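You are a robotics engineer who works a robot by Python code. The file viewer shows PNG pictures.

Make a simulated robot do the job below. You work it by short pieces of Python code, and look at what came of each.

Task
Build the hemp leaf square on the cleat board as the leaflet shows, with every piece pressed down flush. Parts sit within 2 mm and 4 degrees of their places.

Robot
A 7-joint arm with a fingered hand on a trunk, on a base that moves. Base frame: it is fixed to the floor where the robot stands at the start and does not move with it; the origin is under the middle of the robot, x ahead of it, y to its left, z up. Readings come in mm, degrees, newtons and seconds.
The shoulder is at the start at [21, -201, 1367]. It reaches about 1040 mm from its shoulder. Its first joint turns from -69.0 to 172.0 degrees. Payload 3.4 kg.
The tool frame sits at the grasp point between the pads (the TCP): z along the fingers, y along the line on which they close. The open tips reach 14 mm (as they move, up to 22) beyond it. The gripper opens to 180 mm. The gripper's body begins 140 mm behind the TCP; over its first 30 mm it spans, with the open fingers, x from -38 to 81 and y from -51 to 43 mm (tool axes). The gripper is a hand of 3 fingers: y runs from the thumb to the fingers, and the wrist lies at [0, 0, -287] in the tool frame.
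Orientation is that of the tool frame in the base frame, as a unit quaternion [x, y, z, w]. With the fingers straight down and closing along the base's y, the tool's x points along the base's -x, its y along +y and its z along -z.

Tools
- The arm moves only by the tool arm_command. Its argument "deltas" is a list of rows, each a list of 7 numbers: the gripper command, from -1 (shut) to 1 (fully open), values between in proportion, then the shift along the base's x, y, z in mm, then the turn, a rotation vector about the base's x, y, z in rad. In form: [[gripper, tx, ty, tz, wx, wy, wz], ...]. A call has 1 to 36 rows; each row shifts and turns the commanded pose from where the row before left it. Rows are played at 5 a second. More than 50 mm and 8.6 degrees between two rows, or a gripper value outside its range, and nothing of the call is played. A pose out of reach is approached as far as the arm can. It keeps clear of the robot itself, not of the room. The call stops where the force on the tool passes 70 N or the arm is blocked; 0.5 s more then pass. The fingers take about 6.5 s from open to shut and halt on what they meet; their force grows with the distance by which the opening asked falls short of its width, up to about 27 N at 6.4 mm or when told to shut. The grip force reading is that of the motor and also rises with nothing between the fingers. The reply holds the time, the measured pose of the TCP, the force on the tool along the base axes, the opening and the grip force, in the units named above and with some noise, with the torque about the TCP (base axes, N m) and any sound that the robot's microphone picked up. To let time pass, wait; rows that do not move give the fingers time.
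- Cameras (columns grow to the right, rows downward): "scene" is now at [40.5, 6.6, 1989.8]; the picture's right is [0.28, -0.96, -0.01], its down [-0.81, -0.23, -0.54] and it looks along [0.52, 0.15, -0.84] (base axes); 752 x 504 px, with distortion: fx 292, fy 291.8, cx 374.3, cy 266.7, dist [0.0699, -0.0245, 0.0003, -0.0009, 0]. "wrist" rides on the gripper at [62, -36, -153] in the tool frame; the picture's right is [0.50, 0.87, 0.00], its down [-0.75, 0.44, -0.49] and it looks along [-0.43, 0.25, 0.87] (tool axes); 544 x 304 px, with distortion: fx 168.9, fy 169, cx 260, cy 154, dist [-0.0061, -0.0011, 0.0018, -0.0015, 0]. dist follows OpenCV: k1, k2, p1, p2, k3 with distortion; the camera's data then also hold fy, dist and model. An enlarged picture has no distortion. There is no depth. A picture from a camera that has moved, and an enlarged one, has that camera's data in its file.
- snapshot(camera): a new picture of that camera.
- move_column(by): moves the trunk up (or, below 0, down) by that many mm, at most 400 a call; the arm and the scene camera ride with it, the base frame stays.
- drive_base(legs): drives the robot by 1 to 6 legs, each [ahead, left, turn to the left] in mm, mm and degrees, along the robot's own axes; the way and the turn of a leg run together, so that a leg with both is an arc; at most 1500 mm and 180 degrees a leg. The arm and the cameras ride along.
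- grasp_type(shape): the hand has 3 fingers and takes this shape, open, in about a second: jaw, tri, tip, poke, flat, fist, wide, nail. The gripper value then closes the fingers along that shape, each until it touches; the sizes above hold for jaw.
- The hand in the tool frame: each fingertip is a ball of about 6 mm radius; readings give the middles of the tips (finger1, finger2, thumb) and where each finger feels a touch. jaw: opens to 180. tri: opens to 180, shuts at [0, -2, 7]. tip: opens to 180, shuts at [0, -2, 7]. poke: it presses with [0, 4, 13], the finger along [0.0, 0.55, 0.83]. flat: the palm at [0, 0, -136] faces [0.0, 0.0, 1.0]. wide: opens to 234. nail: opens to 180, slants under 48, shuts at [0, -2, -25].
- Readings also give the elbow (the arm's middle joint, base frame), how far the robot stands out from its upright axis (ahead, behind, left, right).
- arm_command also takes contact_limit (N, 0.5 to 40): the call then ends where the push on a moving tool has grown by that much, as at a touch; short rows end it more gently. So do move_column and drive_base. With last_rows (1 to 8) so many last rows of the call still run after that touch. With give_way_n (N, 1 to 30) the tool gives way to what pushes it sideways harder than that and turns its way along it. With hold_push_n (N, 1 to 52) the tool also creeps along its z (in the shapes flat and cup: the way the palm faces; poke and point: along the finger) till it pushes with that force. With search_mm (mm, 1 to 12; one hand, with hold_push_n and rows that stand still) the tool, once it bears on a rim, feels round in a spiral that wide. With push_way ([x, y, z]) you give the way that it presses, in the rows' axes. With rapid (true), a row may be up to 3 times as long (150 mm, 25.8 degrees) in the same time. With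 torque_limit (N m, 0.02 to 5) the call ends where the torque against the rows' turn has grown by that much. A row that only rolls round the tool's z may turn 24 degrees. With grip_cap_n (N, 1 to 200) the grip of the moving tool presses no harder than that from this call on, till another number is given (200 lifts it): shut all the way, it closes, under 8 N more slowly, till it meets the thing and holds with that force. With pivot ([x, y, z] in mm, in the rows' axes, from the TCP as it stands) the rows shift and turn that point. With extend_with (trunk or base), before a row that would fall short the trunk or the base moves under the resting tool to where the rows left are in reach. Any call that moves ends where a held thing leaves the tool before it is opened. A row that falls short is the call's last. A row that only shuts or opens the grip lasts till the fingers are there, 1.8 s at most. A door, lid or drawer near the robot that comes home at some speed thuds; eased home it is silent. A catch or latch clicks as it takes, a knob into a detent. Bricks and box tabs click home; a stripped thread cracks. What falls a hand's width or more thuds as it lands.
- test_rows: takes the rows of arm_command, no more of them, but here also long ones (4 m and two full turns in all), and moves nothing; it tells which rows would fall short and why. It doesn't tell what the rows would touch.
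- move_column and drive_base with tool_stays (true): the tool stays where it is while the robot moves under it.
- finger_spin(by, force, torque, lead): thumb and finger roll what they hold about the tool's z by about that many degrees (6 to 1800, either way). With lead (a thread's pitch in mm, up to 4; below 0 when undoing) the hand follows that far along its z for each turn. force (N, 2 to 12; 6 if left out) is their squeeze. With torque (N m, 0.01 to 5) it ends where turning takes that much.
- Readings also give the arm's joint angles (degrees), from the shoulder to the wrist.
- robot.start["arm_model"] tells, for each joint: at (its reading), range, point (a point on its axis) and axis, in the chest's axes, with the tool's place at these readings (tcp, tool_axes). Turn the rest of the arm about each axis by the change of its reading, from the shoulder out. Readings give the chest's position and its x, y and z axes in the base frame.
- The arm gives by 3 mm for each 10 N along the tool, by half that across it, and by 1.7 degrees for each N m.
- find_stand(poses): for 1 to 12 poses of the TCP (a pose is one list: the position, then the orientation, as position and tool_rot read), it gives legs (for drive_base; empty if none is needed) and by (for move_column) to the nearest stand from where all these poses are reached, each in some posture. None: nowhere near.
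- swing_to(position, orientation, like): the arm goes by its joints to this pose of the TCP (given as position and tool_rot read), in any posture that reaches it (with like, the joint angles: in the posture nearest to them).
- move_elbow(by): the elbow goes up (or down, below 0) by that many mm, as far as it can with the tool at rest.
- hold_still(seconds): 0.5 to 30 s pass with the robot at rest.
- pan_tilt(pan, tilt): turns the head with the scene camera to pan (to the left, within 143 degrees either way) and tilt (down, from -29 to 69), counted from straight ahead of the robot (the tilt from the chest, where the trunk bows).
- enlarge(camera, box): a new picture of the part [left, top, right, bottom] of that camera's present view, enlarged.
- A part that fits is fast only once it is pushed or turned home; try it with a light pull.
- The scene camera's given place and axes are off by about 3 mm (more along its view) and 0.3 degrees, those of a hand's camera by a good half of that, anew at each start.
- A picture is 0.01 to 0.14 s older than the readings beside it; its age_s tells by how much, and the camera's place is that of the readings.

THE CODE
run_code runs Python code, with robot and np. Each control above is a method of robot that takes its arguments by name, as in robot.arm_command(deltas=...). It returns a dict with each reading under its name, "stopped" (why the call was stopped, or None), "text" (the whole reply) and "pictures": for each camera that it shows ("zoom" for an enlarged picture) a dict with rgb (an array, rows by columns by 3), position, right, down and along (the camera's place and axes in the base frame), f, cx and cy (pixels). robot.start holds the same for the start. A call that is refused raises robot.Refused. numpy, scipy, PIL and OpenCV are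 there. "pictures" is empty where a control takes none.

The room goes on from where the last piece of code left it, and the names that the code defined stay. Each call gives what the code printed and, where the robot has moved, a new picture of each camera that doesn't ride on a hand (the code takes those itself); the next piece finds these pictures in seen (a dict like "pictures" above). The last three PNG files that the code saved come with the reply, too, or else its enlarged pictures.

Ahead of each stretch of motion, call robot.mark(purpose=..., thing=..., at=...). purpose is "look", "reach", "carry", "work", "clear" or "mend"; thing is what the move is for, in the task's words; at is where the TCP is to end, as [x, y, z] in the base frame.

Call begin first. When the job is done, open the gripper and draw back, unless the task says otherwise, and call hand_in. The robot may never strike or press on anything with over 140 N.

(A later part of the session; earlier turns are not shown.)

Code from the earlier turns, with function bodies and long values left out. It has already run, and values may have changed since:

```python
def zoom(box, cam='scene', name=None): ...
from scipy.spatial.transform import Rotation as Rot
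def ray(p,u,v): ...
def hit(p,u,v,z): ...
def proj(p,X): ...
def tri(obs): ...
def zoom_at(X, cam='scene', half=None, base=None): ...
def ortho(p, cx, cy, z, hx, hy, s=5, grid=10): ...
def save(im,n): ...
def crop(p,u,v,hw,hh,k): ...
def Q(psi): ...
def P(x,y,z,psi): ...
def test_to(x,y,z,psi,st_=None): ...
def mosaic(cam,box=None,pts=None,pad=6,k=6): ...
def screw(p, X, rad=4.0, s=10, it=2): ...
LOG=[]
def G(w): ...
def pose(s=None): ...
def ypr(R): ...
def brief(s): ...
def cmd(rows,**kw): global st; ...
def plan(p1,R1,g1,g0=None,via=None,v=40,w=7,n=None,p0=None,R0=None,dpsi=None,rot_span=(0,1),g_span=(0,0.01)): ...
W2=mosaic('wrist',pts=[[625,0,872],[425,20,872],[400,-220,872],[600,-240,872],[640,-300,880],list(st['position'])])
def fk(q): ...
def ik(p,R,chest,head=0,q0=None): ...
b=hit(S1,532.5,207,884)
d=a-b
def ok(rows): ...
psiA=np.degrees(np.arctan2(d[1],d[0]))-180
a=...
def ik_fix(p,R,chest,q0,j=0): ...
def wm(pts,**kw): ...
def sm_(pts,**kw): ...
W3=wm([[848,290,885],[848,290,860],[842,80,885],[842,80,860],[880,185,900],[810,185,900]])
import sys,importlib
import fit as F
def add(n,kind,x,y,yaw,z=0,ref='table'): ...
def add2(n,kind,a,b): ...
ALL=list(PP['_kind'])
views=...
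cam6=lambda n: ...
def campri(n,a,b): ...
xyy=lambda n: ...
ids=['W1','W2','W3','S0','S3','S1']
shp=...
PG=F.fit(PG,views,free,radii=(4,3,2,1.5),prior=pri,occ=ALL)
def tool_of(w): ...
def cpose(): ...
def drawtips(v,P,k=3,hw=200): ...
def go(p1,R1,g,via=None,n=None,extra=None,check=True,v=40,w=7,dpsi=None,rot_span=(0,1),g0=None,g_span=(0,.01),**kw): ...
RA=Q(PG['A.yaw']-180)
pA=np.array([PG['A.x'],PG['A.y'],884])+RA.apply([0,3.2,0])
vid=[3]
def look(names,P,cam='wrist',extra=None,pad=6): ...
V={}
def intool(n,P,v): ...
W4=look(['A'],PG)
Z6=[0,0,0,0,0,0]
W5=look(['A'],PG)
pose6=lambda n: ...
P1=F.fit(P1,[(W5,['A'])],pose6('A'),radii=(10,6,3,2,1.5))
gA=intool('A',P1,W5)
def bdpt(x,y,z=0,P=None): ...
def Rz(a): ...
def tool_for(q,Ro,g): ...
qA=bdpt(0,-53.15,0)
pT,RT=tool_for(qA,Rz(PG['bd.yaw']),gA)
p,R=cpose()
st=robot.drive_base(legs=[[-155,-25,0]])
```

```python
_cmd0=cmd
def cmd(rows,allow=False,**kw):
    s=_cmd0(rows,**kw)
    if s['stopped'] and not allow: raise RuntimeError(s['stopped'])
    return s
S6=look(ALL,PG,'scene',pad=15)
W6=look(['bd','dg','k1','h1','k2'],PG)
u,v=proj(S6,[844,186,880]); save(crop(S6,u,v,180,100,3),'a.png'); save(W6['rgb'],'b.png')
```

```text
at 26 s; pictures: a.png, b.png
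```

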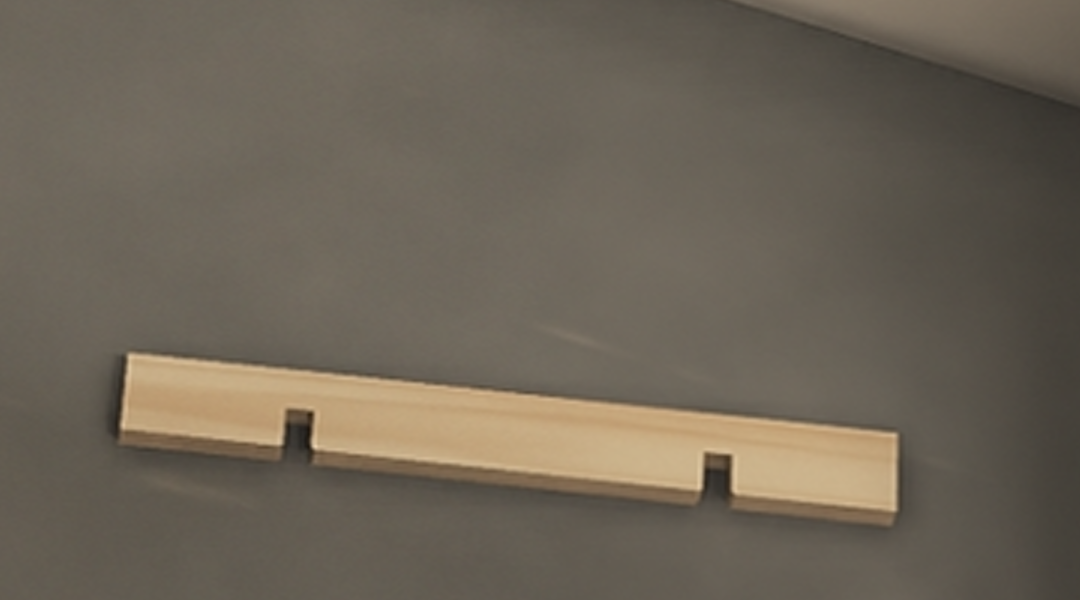

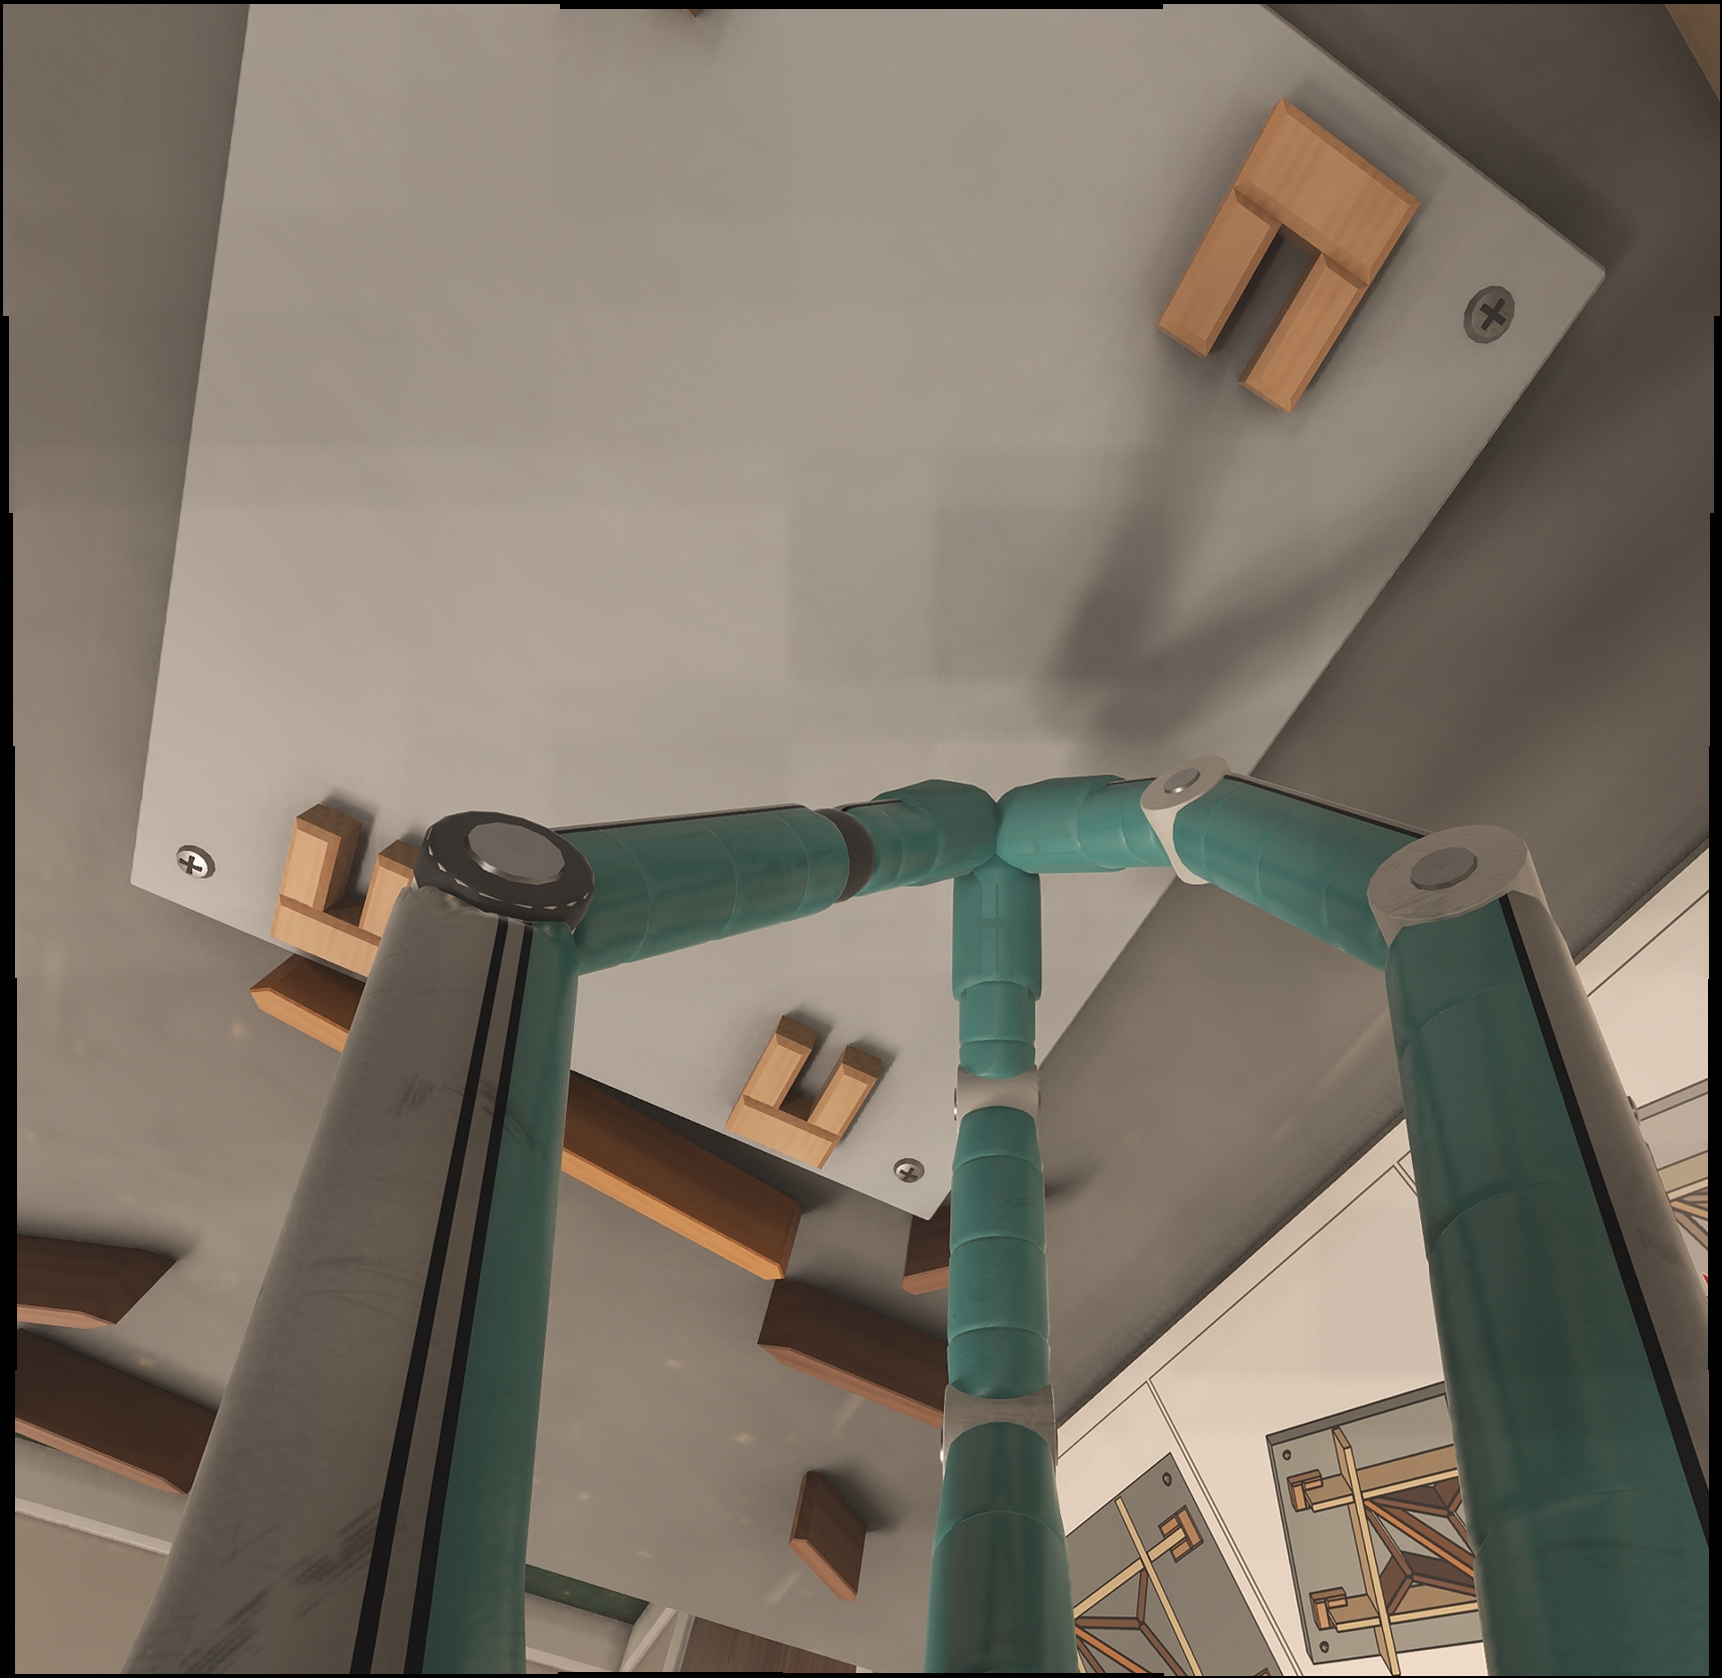

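```python
save(np.vstack([np.hstack([crop(W6,785,1270,70,90,4),crop(W6,300,1000,60,90,4),crop(W6,830,1535,60,90,4)])]),'a.png')
save(np.hstack([crop(W2,210,430,50,50,6),crop(W2,300,420,30,50,6),crop(W2,500,165,30,50,6)]),'b.png')
```

```text
at 26 s; pictures: a.png, b.png
```

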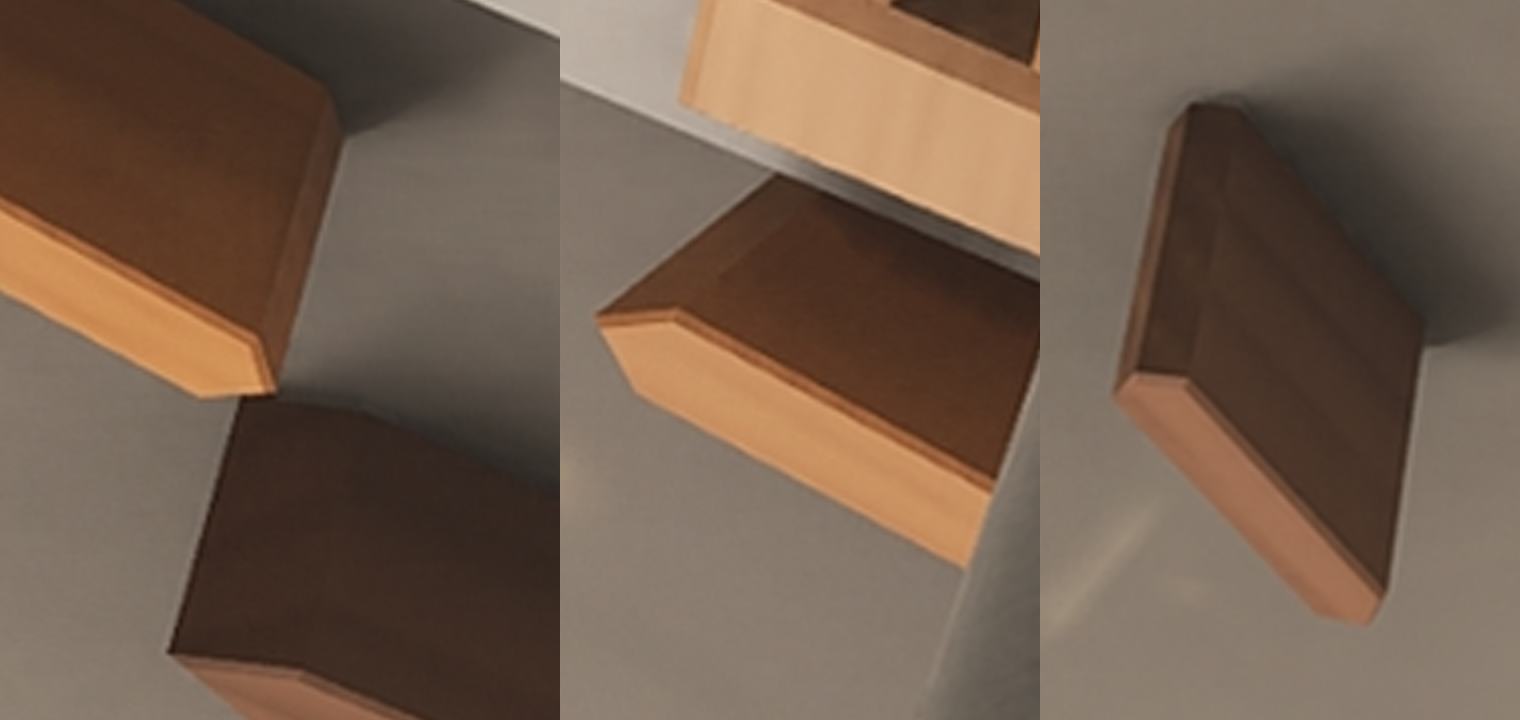

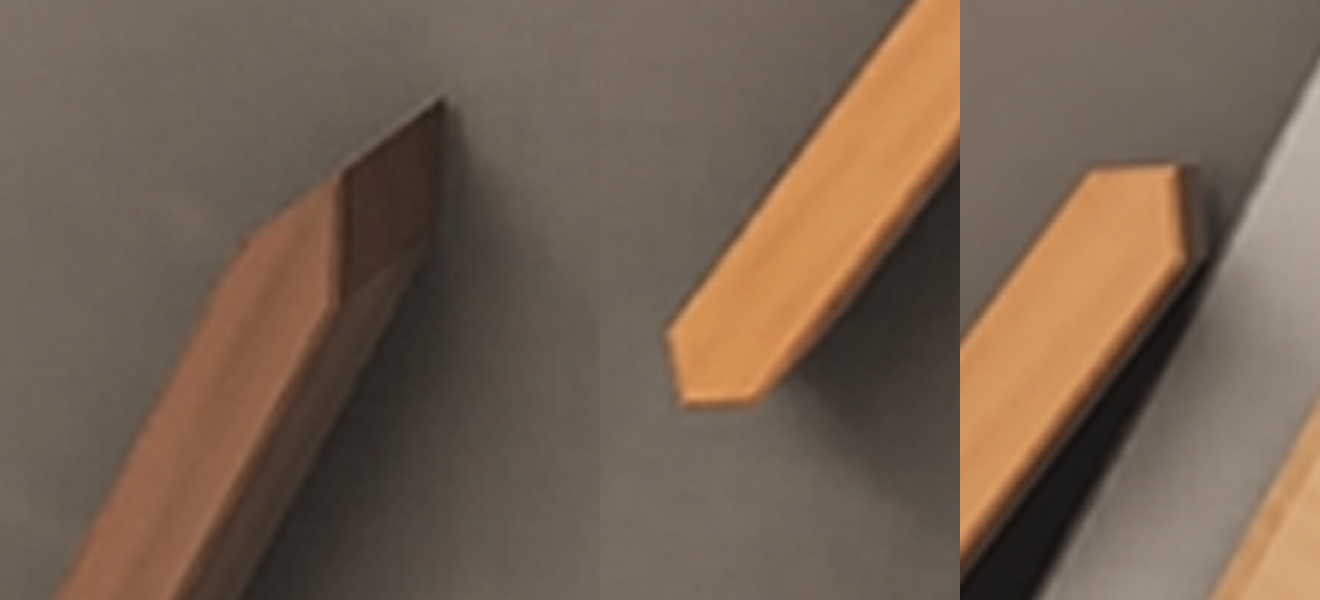

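```python
src=open('fit.py').read()
src=src.replace("E+=prism_edges(q(0,0),q(0,ch-c));","E+=prism_edges(q(0,0),q(0,ch-c));tp=q(c,ch);E+=[(tp[i],tp[(i+1)%4]) for i in range(4)];")
# drop samples that lie too close to another parallel model edge
src=src.replace("    return sm\ndef fit","""    if sm:
        from scipy.spatial import cKDTree
        key=np.concatenate([k*10000+s['ei'] for k,s in enumerate(sm)]);tg=np.vstack([s['tg'] for s in sm]);nr=np.vstack([s['nr'] for s in sm]);off=np.concatenate([s['off'] for s in sm])
        pr=cKDTree(alluv).query_pairs(6,output_type='ndarray');wt=np.ones(len(key))
        if len(pr):
            pr=np.vstack([pr,pr[:,::-1]]);i,j=pr.T;dn=((alluv[j]-alluv[i])*nr[i]).sum(1)
            par=(key[i]!=key[j])&(np.abs((tg[i]*tg[j]).sum(1))>.97)&(np.abs(dn)>.4)
            wt[i[par&(np.abs(dn)<2.5)]]=.3
            if r<=2: wt[i[par&(np.abs(off[i]-dn)<np.abs(off[i]))]]=0
        k=0
        for s in sm: s['w']=s['w']*wt[k:k+len(s['w'])];k+=len(s['w'])
    return sm
def fit""")
open('fit.py','w').write(src); importlib.reload(F)
PG['cc']=1.5
NA=[n for n in ALL if n!='A']
PG=F.fit(PG,[(W6,['bd'])],cam6(W6['id']),radii=(12,8,5,3),prior=campri(W6['id'],1,.1),occ=NA)
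PG=F.fit(PG,[(S6,['bd','B','C','D','h2','h3','h4','dg'])],cam6(S6['id']),radii=(6,3,2),prior=campri(S6['id'],1,.1),occ=NA)
PG=F.fit(PG,[(W4,['A'])],cam6(W4['id']),radii=(8,5,3),prior=campri(W4['id'],1,.1))
views+=[(W4,['A']),(W6,['bd','dg','h1','k2','h2','h4']),(S6,['bd','B','C','D','h2','h3','h4','dg'])]
ids+=[W4['id'],W6['id'],S6['id']]
def bundle(P,show=True,extra=[],objs=None):
    free=shp+extra+sum([xyy(n) for n in (objs or ALL)],[])+sum([cam6(i) for i in ['wrist','scene']+ids],[])
    pri={**campri('wrist',1.5,.17),**campri('scene',3,.3)}
    for i in ids: pri.update(campri(i,.6,.05))
    P=F.fit(P,views,free,radii=(3,2,1.5),prior=pri,occ=None,verbose=False)
    print(' '.join('%s=%.2f'%(k,P[k]) for k in shp+extra+xyy('bd')+cam6('wrist')+cam6('scene')))
    if show:
        for i in ids: print(i,np.array([P[k] for k in cam6(i)]))
    return P
PG=bundle(PG,extra=['cc','nc'])
# the fallen strip
PG['_kind']['Af']='up';PG['_ref']['Af']='table'
u,v=proj(S6,[844,186,880]); S6c=F.corrected(S6,PG)
a=hit(S6c,u-180+128/3,v-100+353/3,PG['table']+7);b=hit(S6c,u-180+897/3,v-100+433/3,PG['table']+7);d=a-b
PG.update({'Af.x':(a+b)[0]/2,'Af.y':(a+b)[1]/2,'Af.z':3.5,'Af.yaw':np.degrees(np.arctan2(d[1],d[0])),'Af.rx':-90.,'Af.ry':0.})
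PG=F.fit(PG,[(S6,['Af'])],xyy('Af'),radii=(3,2))
save(F.overlay(W6,PG,['bd'],3,box=[1130,70,1530,430]),'a.png')
```

```text
Traceback (most recent call last):
  File "code31", line 18, in <module>
    open('fit.py','w').write(src); importlib.reload(F)
                                   ~~~~~~~~~~~~~~~~^^^
ImportError: module fit not in sys.modules
at 26 s; pictures: none, as the robot has not moved
```

```python
def reloadF(): exec(open('fit.py').read(),F.__dict__)
reloadF()
PG['cc']=1.5
NA=[n for n in ALL if n!='A']
PG=F.fit(PG,[(W6,['bd'])],cam6(W6['id']),radii=(12,8,5,3),prior=campri(W6['id'],1,.1),occ=NA)
PG=F.fit(PG,[(S6,['bd','B','C','D','h2','h3','h4','dg'])],cam6(S6['id']),radii=(6,3,2),prior=campri(S6['id'],1,.1),occ=NA)
PG=F.fit(PG,[(W4,['A'])],cam6(W4['id']),radii=(8,5,3),prior=campri(W4['id'],1,.1))
views+=[(W4,['A']),(W6,['bd','dg','h1','k2','h2','h4']),(S6,['bd','B','C','D','h2','h3','h4','dg'])]
ids+=[W4['id'],W6['id'],S6['id']]
def bundle(P,show=True,extra=[],objs=None):
    free=shp+extra+sum([xyy(n) for n in (objs or ALL)],[])+sum([cam6(i) for i in ['wrist','scene']+ids],[])
    pri={**campri('wrist',1.5,.17),**campri('scene',3,.3)}
    for i in ids: pri.update(campri(i,.6,.05))
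    P=F.fit(P,views,free,radii=(3,2,1.5),prior=pri,occ=None,verbose=False)
    print(' '.join('%s=%.2f'%(k,P[k]) for k in shp+extra+xyy('bd')+cam6('wrist')+cam6('scene')))
    if show:
        for i in ids: print(i,np.array([P[k] for k in cam6(i)]))
    return P
PG=bundle(PG,extra=['cc','nc'])
PG['_kind']['Af']='up';PG['_ref']['Af']='table'
u,v=proj(S6,[844,186,880]); S6c=F.corrected(S6,PG)
a=hit(S6c,u-180+128/3,v-100+353/3,PG['table']+7);b=hit(S6c,u-180+897/3,v-100+433/3,PG['table']+7);d=a-b
PG.update({'Af.x':(a+b)[0]/2,'Af.y':(a+b)[1]/2,'Af.z':3.5,'Af.yaw':np.degrees(np.arctan2(d[1],d[0])),'Af.rx':-90.,'Af.ry':0.})
PG=F.fit(PG,[(S6,['Af'])],xyy('Af'),radii=(3,2))
save(F.overlay(W6,PG,['bd'],3,box=[1130,70,1530,430]),'a.png')
```

```text
n 1548 rms 0.449 W7.0=-1.24(0.12) W7.1=0.12(0.11) W7.2=0.49(0.04) W7.3=-0.12(0.03) W7.4=0.13(0.03) W7.5=-0.05(0.02)
n 1682 rms 0.145 S6.0=0.04(0.68) S6.1=-0.07(0.70) S6.2=0.11(0.41) S6.3=-0.02(0.03) S6.4=-0.00(0.03) S6.5=-0.01(0.02)
n 547 rms 0.163 W4.0=-0.11(0.15) W4.1=-0.95(0.14) W4.2=0.63(0.05) W4.3=0.00(0.04) W4.4=0.07(0.05) W4.5=0.02(0.02)
t=7.10 h=23.53 ti=6.77 hi=23.27 L=196.38 pitch=106.32 nw=7.26 nd=11.74 diagL=139.25 diaga=2.41 diagb=3.56 hingeL=71.52 hingea=8.78 hingeb=2.30 keyL=38.58 keya=3.30 keyb=2.52 bL=239.26 bW=199.56 ch=9.33 cg=7.57 co=25.74 ce=196.55 ci=78.29 cx=110.29 sx=105.99 sy=87.09 sr=4.03 table=862.50 bd.z=874.13 cc=1.50 nc=0.81 bd.x=510.29 bd.y=-109.62 bd.yaw=84.08 wrist.0=-0.09 wrist.1=0.36 wrist.2=0.58 wrist.3=-0.07 wrist.4=0.11 wrist.5=0.04 scene.0=0.51 scene.1=-0.72 scene.2=-0.67 scene.3=-0.08 scene.4=-0.09 scene.5=-0.20
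W1 [ 0.07 -0.39  0.08  0.03 -0.01 -0.05]
W2 [-0.04  0.05  0.63  0.01 -0.12 -0.  ]
W3 [ 0.23  0.63 -0.67 -0.02  0.03  0.01]
S0 [-0.18 -0.22  0.1  -0.01  0.01 -0.01]
S3 [ 0.   -0.03 -0.02  0.    0.    0.02]
S1 [ 0.12  0.16 -0.33  0.01 -0.01  0.  ]
W4 [ 0.3  -0.53  0.22 -0.01  0.02  0.01]
W7 [-0.58  0.3  -0.16 -0.02  0.1   0.04]
S6 [ 0.07  0.06  0.22 -0.01 -0.   -0.01]
n 185 rms 0.134 Af.x=819.92(0.09) Af.y=189.27(0.17) Af.yaw=98.90(0.08)
at 26 s; pictures: a.png
```

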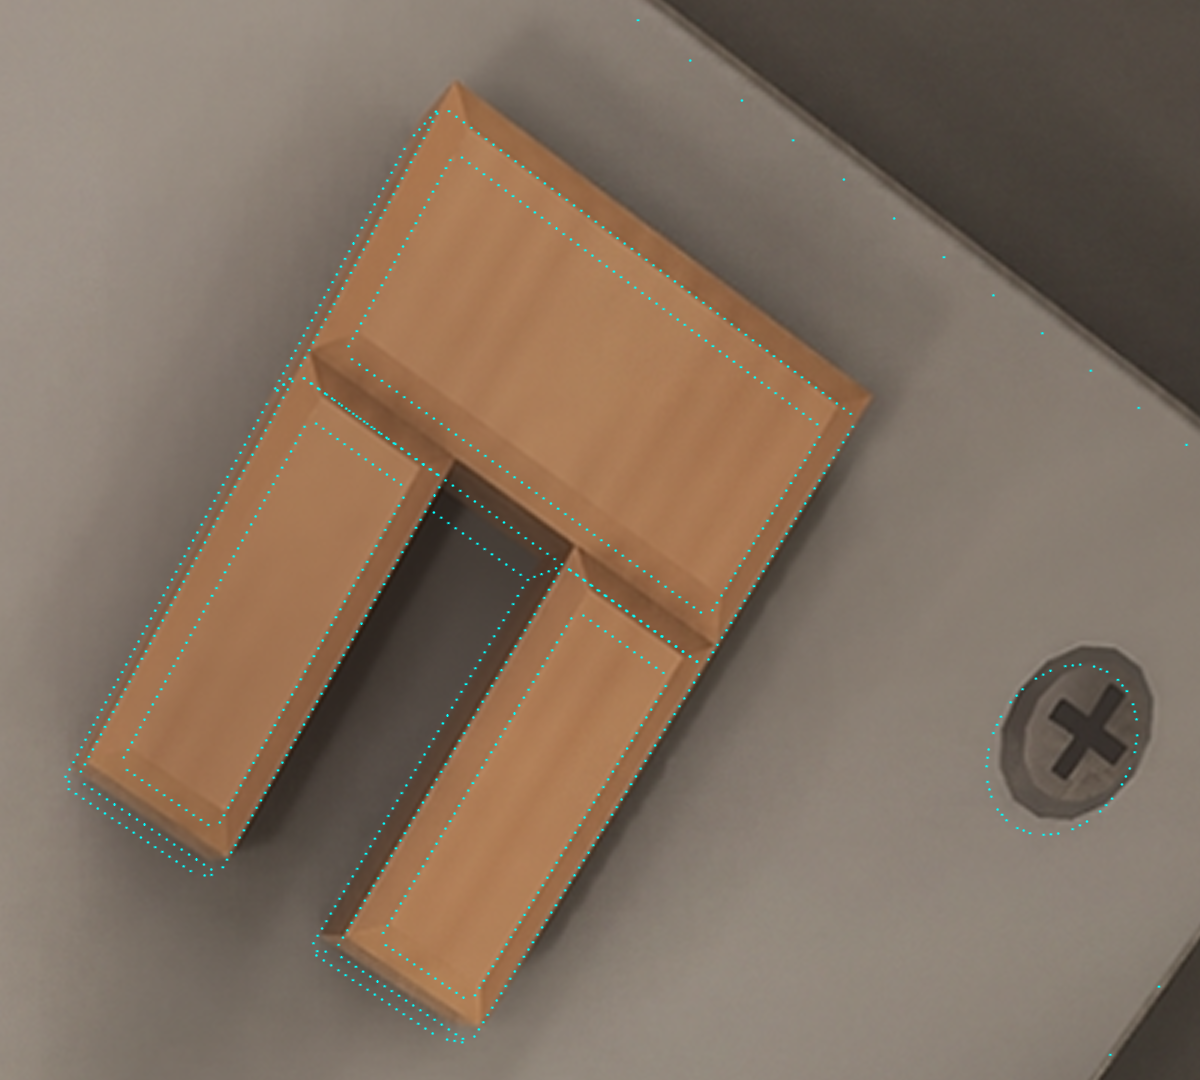

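```python
open('fit.py','a').write(r'''
def search(v,P,names,rng=(2.5,2.5,2.5),step=.25,occ=None,blur=1.2):
    """world shift of the named objects that best matches the picture"""
    sm=samples(v,P,names,occ=occ and list(set(occ)|set(names)),step=7);cp=campose(v,P)
    X=np.vstack([(lambda E:E[:,0]+(E[:,1]-E[:,0])*s['fr'][:,None])(wedges(s['n'],P)[s['ei']]) for s in sm]);tg=np.vstack([s['tg'] for s in sm])
    im=cv2.GaussianBlur(v['rgb'].astype(np.float32),(0,0),blur);gx=cv2.Sobel(im,-1,1,0)/8;gy=cv2.Sobel(im,-1,0,1)/8
    T=np.stack([(gx*gx).sum(2),(gx*gy).sum(2),(gy*gy).sum(2)],-1);T[mask(v)]=0
    cf=np.c_[tg[:,1]**2,-2*tg[:,0]*tg[:,1],tg[:,0]**2]
    g=np.stack(np.meshgrid(*[np.arange(-r,r+1e-6,step) for r in rng]),-1).reshape(-1,3);sc=[]
    for ch in np.array_split(g,max(1,len(g)//500)):
        uv=np.rint(pj(v,cp,(X[None]+ch[:,None]).reshape(-1,3),P)).astype(int)
        t=T[np.clip(uv[:,1],0,T.shape[0]-1),np.clip(uv[:,0],0,T.shape[1]-1)].reshape(len(ch),-1,3)
        m=np.sqrt(np.maximum((t*cf).sum(2),0));sc.append((m/(m+4)).mean(1))
    sc=np.concatenate(sc);return g[np.argmax(sc)],sc.max()
''');reloadF()
def locate(v,P,names,occ=None,verbose=True,rng=(2.5,2.5,2.5)):
    P=dict(P)
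    for k in cam6(v['id']): P[k]=0.
    d,sc=F.search(v,P,names,occ=occ,rng=rng); dc=F.campose(v,P)[1].T@(-d)
    for i in range(3): P[v['id']+'.%d'%i]=dc[i]
    return F.fit(P,[(v,names)],cam6(v['id']),radii=(3,2,1.5),prior=campri(v['id'],.8,.06),occ=occ,verbose=verbose)
PG.update(bL=239.9,bW=199.9,ce=197.1,ci=78.55,cx=110.55,sx=106.25,sy=87.2,ch=9)
PG=locate(W6,PG,['bd'],NA)
PG=bundle(PG,extra=['cc','nc'])
save(F.overlay(W6,PG,['bd'],2,box=[1130,70,1530,430]),'a.png')
```

```text
n 1556 rms 0.208 W7.0=-0.58(0.09) W7.1=0.54(0.12) W7.2=0.84(0.03) W7.3=0.01(0.03) W7.4=0.02(0.02) W7.5=0.04(0.01)
t=7.09 h=23.51 ti=6.70 hi=23.33 L=196.02 pitch=106.08 nw=7.25 nd=11.72 diagL=139.79 diaga=3.45 diagb=3.46 hingeL=71.51 hingea=8.84 hingeb=2.30 keyL=38.51 keya=3.28 keyb=2.20 bL=239.23 bW=199.31 ch=9.40 cg=7.54 co=25.62 ce=196.73 ci=78.37 cx=110.38 sx=106.01 sy=86.96 sr=4.03 table=862.78 bd.z=874.36 cc=1.50 nc=0.80 bd.x=510.29 bd.y=-109.26 bd.yaw=84.03 wrist.0=-0.03 wrist.1=0.43 wrist.2=0.79 wrist.3=-0.06 wrist.4=0.07 wrist.5=0.07 scene.0=0.43 scene.1=-3.35 scene.2=0.15 scene.3=-0.19 scene.4=-0.08 scene.5=-0.13
W1 [ 0.23 -0.31  0.02  0.03  0.03 -0.03]
W2 [-0.14  0.07  0.51 -0.01 -0.06  0.02]
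W3 [ 0.19  0.5  -0.81 -0.03  0.01 -0.01]
S0 [-0.18 -0.21 -0.17 -0.01  0.   -0.01]
S3 [ 0.   -0.    0.03  0.    0.    0.01]
S1 [ 0.13  0.13 -0.01  0.01 -0.    0.  ]
W4 [ 0.15 -0.55  0.04  0.    0.03  0.  ]
W7 [-0.43  0.37  0.37 -0.   -0.01  0.02]
S6 [ 0.06 -0.05  0.15 -0.   -0.   -0.01]
at 26 s; pictures: a.png
```

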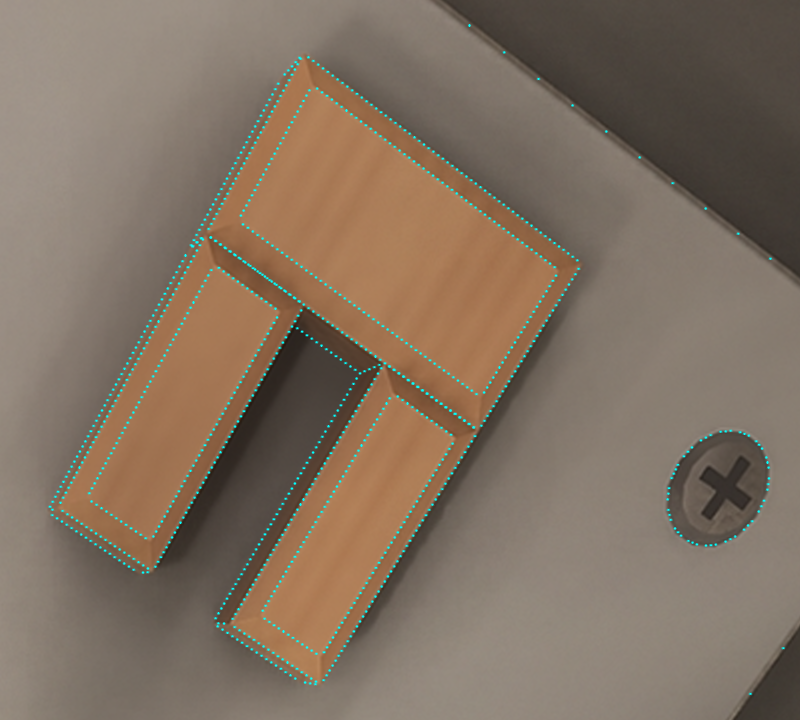

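```python
def vpose(v,P):
    P2={k:x for k,x in P.items() if not k.startswith('wrist.')}
    return tool_of(F.corrected(v,P2))
def mpose():
    p,R=cpose(); p2,R2=pose(); return (p+p2)/2,Rot.concatenate([R,R2]).mean()
def go(p1,R1,g,via=None,n=None,extra=None,check=True,v=40,w=7,dpsi=None,rot_span=(0,1),g0=None,g_span=(0,.01),frm=None,**kw):
    p0,R0=frm or mpose()
    rows=plan(np.array(p1,float),R1,g,via=via,n=n,p0=p0,R0=R0,v=v,w=w,dpsi=dpsi,rot_span=rot_span,g0=g0,g_span=g_span)+(extra or [])
    if check and not ok(rows): raise RuntimeError('out of reach')
    cmd(rows,**kw); p,R=mpose(); print('  err',p-p1,np.degrees((R*R1.inv()).as_rotvec()),'q',st['joint angles']); return st
def brief(s):
    print('t',s['t'],'pos',s['position'],'ypr',ypr(pose(s)[1]),'F',s.get('mean force',s['force']),'w',s['width'],'gf',s['grasp_force'],'tips',s['fingertips'],'stop',s['stopped'],
      {k:v for k,v in s.items() if k not in robot.start and k not in('pictures','mean force') and not k.startswith('joints allow') and not k.startswith('stopped')})
def intool(n,P,v):
    p,R=vpose(v,P); q,M=F.opose(n,P); Rr=R.inv()*Rot.from_matrix(M)
    top=R.inv().apply(q+M@[0,0,P['h']]-p)
    print(n,'top centre in tool',top,'axis',Rr.apply([1,0,0])*57.3,'up',Rr.apply([0,0,1])*57.3); return R.inv().apply(q-p),Rr
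RB=Q(PG['B.yaw']); pB=np.array([PG['B.x'],PG['B.y'],PG['table']+23.5-1])+RB.apply([0,3.2,0])
robot.mark(purpose='reach',thing='near frame strip with notches up',at=[round(float(x)) for x in pB])
go(pB+[0,0,20],RB,G(30),via=[[550,-60,975],pB+[0,0,100]],n=18)
Wb=look(['B','C'],PG)
P1=locate(Wb,PG,['B','C']); intool('B',P1,Wb)
save(F.overlay(Wb,P1,['B','C'],.7),'a.png')
```

```text
t 29.9 pos [495.7, 193.0, 904.9] ypr [-11.02   0.04   0.46] F [-0.1, -0.2, 0.3] w 30.5 gf 0.1 tips [[18.5, 10.7, 8.9], [-19.0, 10.7, 7.3], [0.6, -22.1, 6.9]] stop None {}
  err [1.17 0.87 0.13] [ 0.01  0.43 -0.27] q [92.8, 16.7, -120.1, 106.6, 83.8, -61.4, 11.8]
n 820 rms 0.138 W8.0=-0.99(0.12) W8.1=0.02(0.10) W8.2=-0.14(0.05) W8.3=0.01(0.03) W8.4=0.04(0.03) W8.5=-0.05(0.02)
B top centre in tool [ 2.05 -3.88 19.78] axis [-57.3    0.24  -0.4 ] up [  0.4  -0.1 -57.3]
at 30 s; pictures: scene, a.png
```

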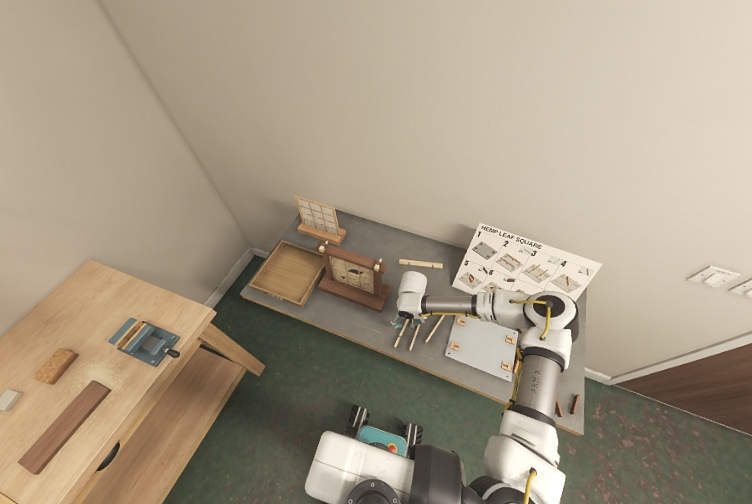

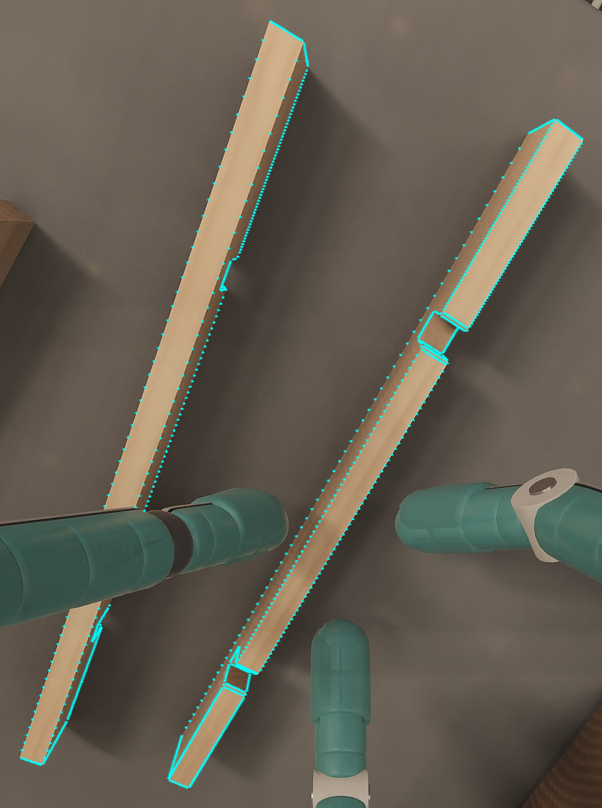

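```python
go(pB+[0,0,0.5],RB,G(22),n=3,check=False,frm=vpose(Wb,P1))
Wc=look(['B','C'],PG); P1=locate(Wc,PG,['B','C']); intool('B',P1,Wc); print(vpose(Wc,P1)[0]-pB-[0,0,.5])
```

```text
t 31.1 pos [493.5, 191.0, 884.7] ypr [-10.55   0.31  -0.37] F [0.3, 0.5, -0.3] w 22.9 gf 0.1 tips [[14.7, 8.2, 6.6], [-15.3, 9.4, 7.5], [0.2, -17.6, 7.3]] stop None {}
  err [-2.07 -1.38 -1.29] [ 0.31 -0.29  0.23] q [90.7, 16.7, -121.4, 106.4, 80.4, -59.9, 12.9]
n 860 rms 0.170 W9.0=0.16(0.10) W9.1=1.41(0.08) W9.2=-0.02(0.04) W9.3=-0.07(0.03) W9.4=-0.01(0.03) W9.5=0.04(0.02)
B top centre in tool [-0.75 -2.3  -1.21] axis [-57.3   -0.19   0.21] up [ -0.21   0.39 -57.3 ]
[-0.91 -0.74 -0.69]
at 31 s; pictures: scene, 223_zoom.png, 224_zoom.png, 225_zoom.png
```

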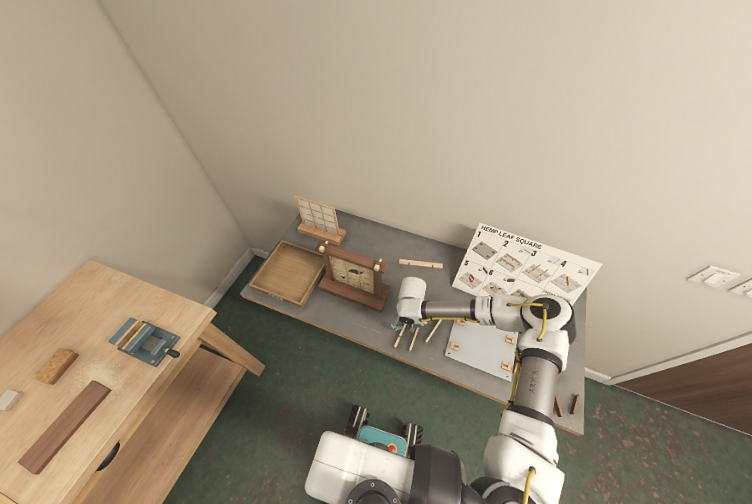

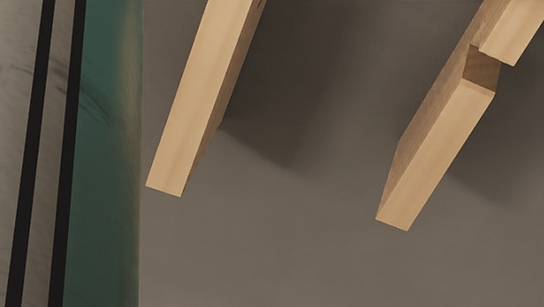

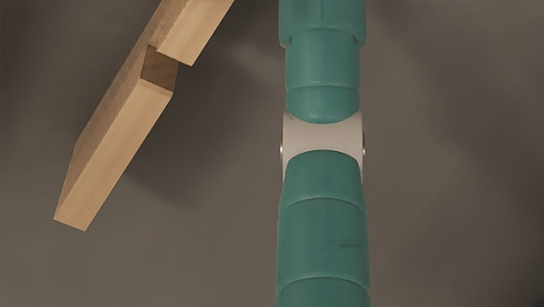

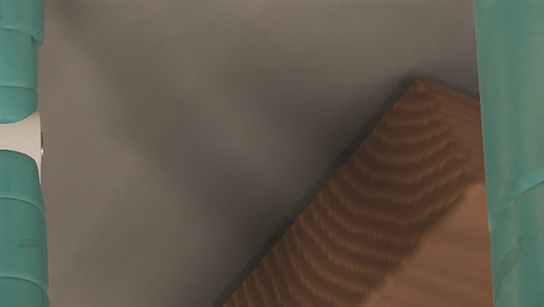

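```python
def tiny(): save(np.zeros((8,8,3),np.uint8),'t.png')
def acc(p,R,rows):
    for r in rows: p=p+np.array(r[1:4]); R=Rot.from_rotvec(r[4:7])*R
    return p,R
def show(c,t,l): print('true-cmd',t[0]-c[0],np.degrees((t[1]*c[1].inv()).as_rotvec()),' read-cmd',pose(l)[0]-c[0],np.degrees((pose(l)[1]*c[1].inv()).as_rotvec()))
c=(np.array([785,185,1015.]),Q(psiA))
c=acc(*c,LOG[1][0]); show(c,vpose(W3,PG),LOG[1][2])
c=acc(*c,LOG[2][0]); show(c,vpose(W4,PG),LOG[2][2])
print(tool_of(W4)[0],tool_of(W5)[0])
c=vpose(W6,PG); show(c,c,LOG[5][2])
c=acc(*c,LOG[6][0]); show(c,vpose(Wb,locate(Wb,PG,['B','C'],verbose=False)),LOG[6][2])
c=acc(*c,LOG[7][0]); show(c,vpose(Wc,P1),LOG[7][2]); tiny()
```

```text
true-cmd [0.56 0.47 0.4 ] [ 0.28  0.15 -0.19]  read-cmd [ 0.53 -0.42 -0.7 ] [ 0.33  0.16 -0.17]
true-cmd [ 0.87 -0.23  0.43] [ 0.04  0.13 -0.01]  read-cmd [ 0.47  0.75 -0.29] [ 0.06  0.25 -0.04]
[847.51 186.89 885.33] [847.49 186.8  885.12]
true-cmd [0. 0. 0.] [0. 0. 0.]  read-cmd [-1.07 -0.61 -1.86] [-0.06 -0.07 -0.02]
true-cmd [ 1.88  0.3  -0.1 ] [ 0.01  0.38 -0.23]  read-cmd [-0.17  0.6  -1.24] [ 0.07  0.43 -0.24]
true-cmd [ 0.97 -0.44 -0.79] [ 0.35  0.11 -0.04]  read-cmd [-0.07 -1.12 -1.18] [ 0.32  0.01 -0.  ]
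at 31 s; pictures: t.png
```

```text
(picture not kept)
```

```python
cmd([[-1,0.9,0.74,0.3,0,0,0],[-1]+Z6],grip_cap_n=4)
def held(n,P,static,occ=None,v=None,rng=(3,3,3),radii=(8,5,3,2,1.5),verbose=False):
    v=v or look([n]+static,P)
    P=locate(v,P,static,occ=[n]+(occ or []),verbose=verbose)
    d,sc=F.search(v,P,[n],rng=rng,step=.4,blur=2,occ=static)
    for k,x in zip('xyz',d): P[n+'.'+k]+=x
    P=F.fit(P,[(v,[n])],pose6(n),radii=radii,occ=static)
    return v,P,intool(n,P,v)
Wd,P1,gB=held('B',PG,['C'])
save(drawtips(Wd,PG,2),'a.png')
```

```text
t 32.2 pos [492.6, 192.0, 884.4] ypr [-10.55   0.32  -0.26] F [0.5, -0.5, 0.7] w 8.8 gf 3.7 tips [[9.6, 5.6, 7.5], [-5.5, 3.7, 7.8], [-0.5, -14.3, 7.4]] stop None {'touch': [None, [-4.3, -2.2, 8.1], [0.2, -7.7, 6.6]]}
n 524 rms 0.094 B.x=494.94(0.02) B.y=188.88(0.02) B.z=0.09(0.06) B.yaw=-10.93(0.01) B.rx=2.30(0.06) B.ry=-0.02(0.05)
B top centre in tool [ 0.26 -4.57 -1.09] axis [-57.3   -0.27   0.13] up [ -0.12  -1.94 -57.27]
at 32 s; pictures: scene, a.png
```

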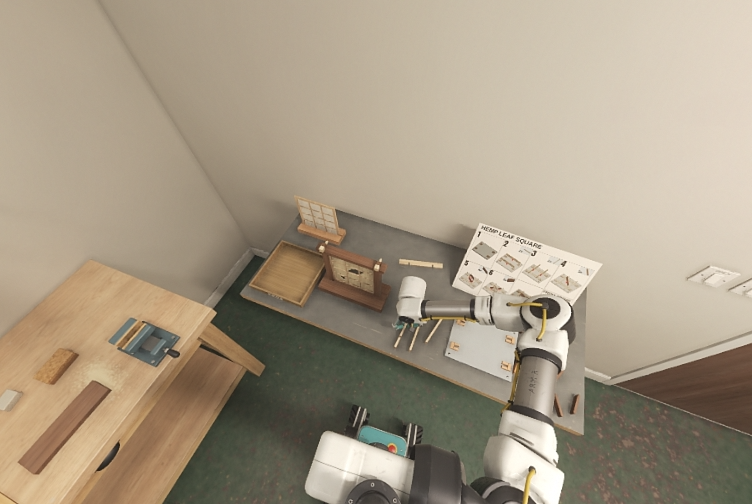

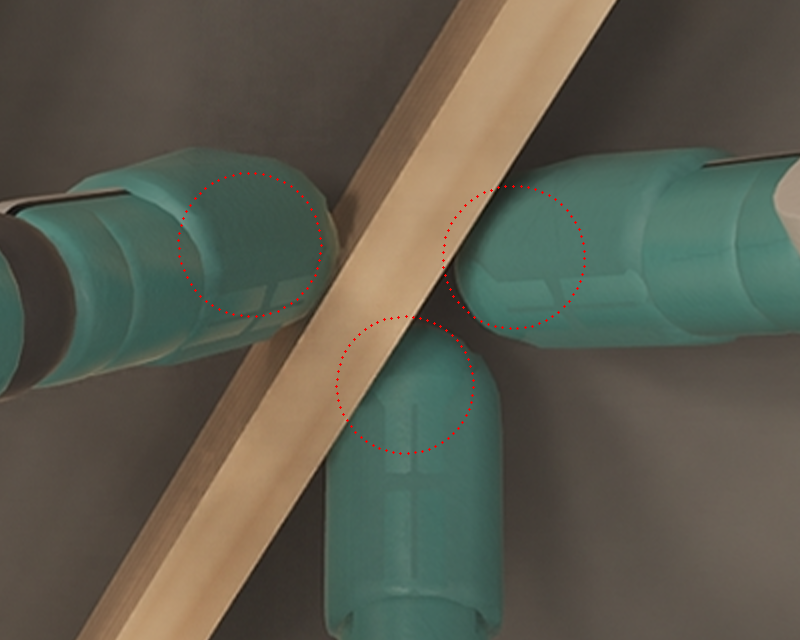

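```python
def carried(n,P,g,tp=None):
    P=dict(P); p,R=tp or mpose(); q=p+R.apply(g[0]); e=(R*g[1]).as_euler('ZYX',degrees=True)
    P.update({n+'.x':q[0],n+'.y':q[1],n+'.z':q[2]-P[P['_ref'][n]],n+'.yaw':e[0],n+'.ry':e[1],n+'.rx':e[2]}); return P
qB=bdpt(0,53,0); pT,RT=tool_for(qB,Rz(PG['bd.yaw']-180),gB)
robot.mark(purpose='carry',thing='near frame strip with notches up',at=[round(float(x)) for x in pT])
cmd([[-1,0,0,1,0,0,0],[-1,0,0,1.5,0,0,0],[-1,0,0,1.5,0,0,0]])
We,P1,gB2=held('B',carried('B',PG,gB),['C'])
save(drawtips(We,PG,2),'a.png')
```

```text
t 33.5 pos [494.6, 192.5, 889.1] ypr [-10.55   0.32  -0.26] F [0.0, 0.0, 0.8] w 8.5 gf 4.1 tips [[7.2, 4.7, 6.5], [-3.8, 3.8, 6.9], [0.0, -12.4, 6.6]] stop None {'touch': [[5.3, 1.4, 7.4], [-2.4, -0.2, 7.4], [0.0, -7.9, 7.2]]}
n 514 rms 0.119 B.x=495.26(0.02) B.y=189.21(0.02) B.z=4.85(0.06) B.yaw=-11.75(0.01) B.rx=0.35(0.06) B.ry=-0.80(0.05)
B top centre in tool [ 0.58 -3.92 -1.73] axis [-57.29  -1.07  -0.67] up [  0.67   0.02 -57.3 ]
at 33 s; pictures: scene, a.png
```

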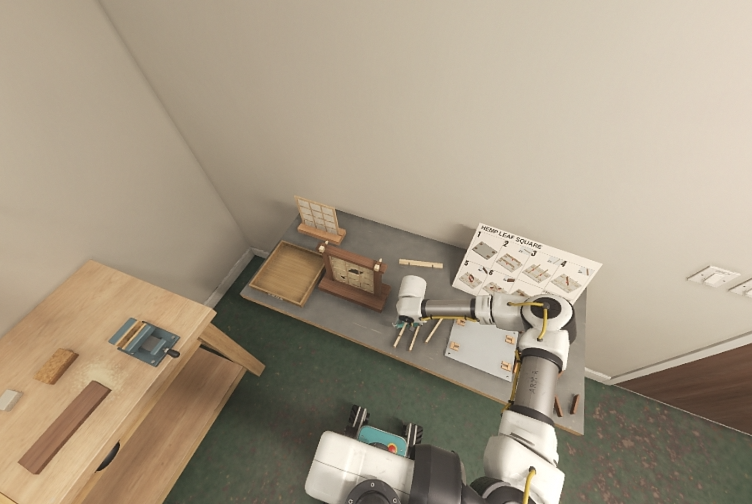

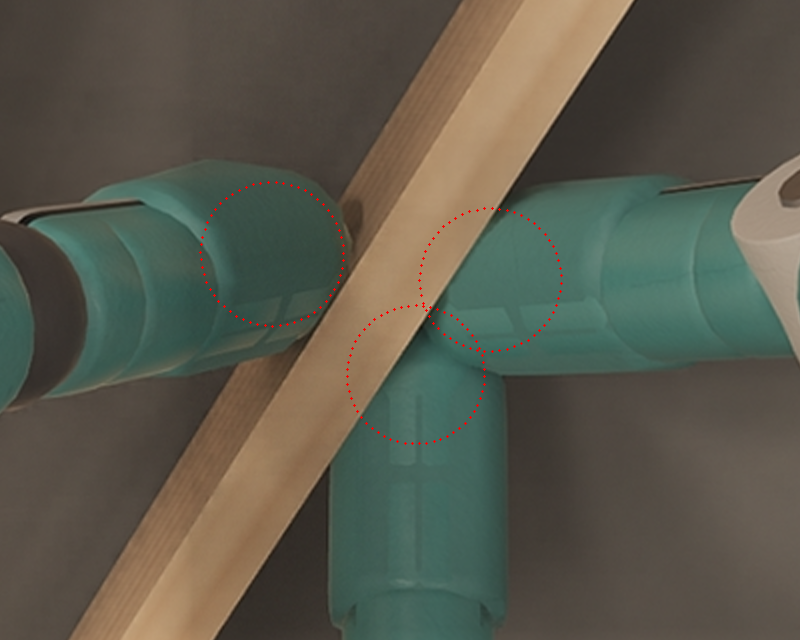

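```python
st=robot.hold_still(seconds=1.0); brief(st)
Wf,P1,gB3=held('B',carried('B',PG,gB2),['C'])
save(drawtips(Wf,PG,2),'a.png')
```

```text
t 34.5 pos [494.6, 192.3, 889.2] ypr [-10.55   0.32  -0.26] F [-0.13, -0.33, -0.35] w 8.0 gf 4.0 tips [[7.2, 4.7, 6.5], [-4.3, 3.5, 7.2], [0.0, -12.4, 6.6]] stop None {'touch': [[4.9, 0.2, 7.0], [-3.1, -0.2, 7.4], [-0.5, -7.8, 7.6]]}
n 515 rms 0.115 B.x=495.08(0.02) B.y=188.52(0.02) B.z=4.81(0.06) B.yaw=-12.43(0.01) B.rx=0.18(0.06) B.ry=-0.43(0.05)
B top centre in tool [ 0.48 -4.32 -1.58] axis [-57.27  -1.76  -0.31] up [  0.31   0.18 -57.3 ]
at 34 s; pictures: scene, a.png
```

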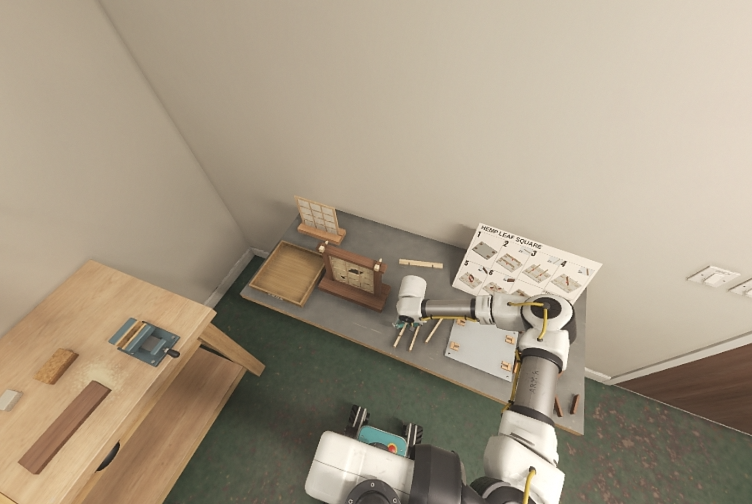

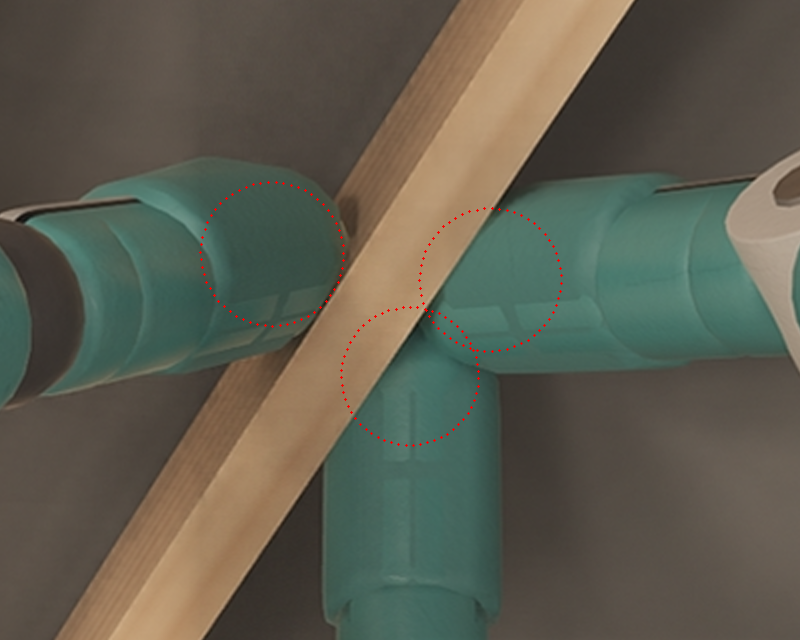

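```python
pT,RT=tool_for(qB,Rz(PG['bd.yaw']-180),gB3); print(pT,ypr(RT))
p,R=mpose()
go(pT+[0,0,14],RT,-1,via=[p+[0,0,70],p+[0,-20,70],pT+[0,20,60],pT+[0,0,60]],n=18,rot_span=(.2,.95))
Wg,P1,gB4=held('B',carried('B',PG,gB3),['bd'],verbose=True)
def inboard(n,P,ref=None):
    p,R=F.opose('bd',P); q,M=F.opose(n,P); l=R.T@(q-p); e=Rot.from_matrix(R.T@M).as_euler('ZYX',degrees=True)
    print(n,'in board: bottom centre',l,'yaw,pitch,roll',e); return l,e
inboard('B',P1)
save(F.overlay(Wg,P1,['B','bd'],.7),'a.png')
```

```text
[ 461.86 -104.53  896.3 ] [-94.21   0.29  -0.2 ]
Traceback (most recent call last):
  File "code40", line 4, in <module>
    go(pT+[0,0,14],RT,-1,via=[p+[0,0,70],p+[0,-20,70],pT+[0,20,60],pT+[0,0,60]],n=18,rot_span=(.2,.95))
    ~~^^^^^^^^^^^^^^^^^^^^^^^^^^^^^^^^^^^^^^^^^^^^^^^^^^^^^^^^^^^^^^^^^^^^^^^^^^^^^^^^^^^^^^^^^^^^^^^^^
  File "code34", line 11, in go
    cmd(rows,**kw); p,R=mpose(); print('  err',p-p1,np.degrees((R*R1.inv()).as_rotvec()),'q',st['joint angles']); return st
    ~~~^^^^^^^^^^^
  File "code29", line 4, in cmd
    s=_cmd0(rows,**kw)
  File "code15", line 16, in cmd
    st=robot.arm_command(deltas=[[float(x) for x in r] for r in rows],**kw); LOG.append((rows,kw,{k:v for k,v in st.items() if k!='pictures'})); brief(st); return st
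Refused: row 10 steps farther than a row can; nothing moved
at 34 s; pictures: scene
```

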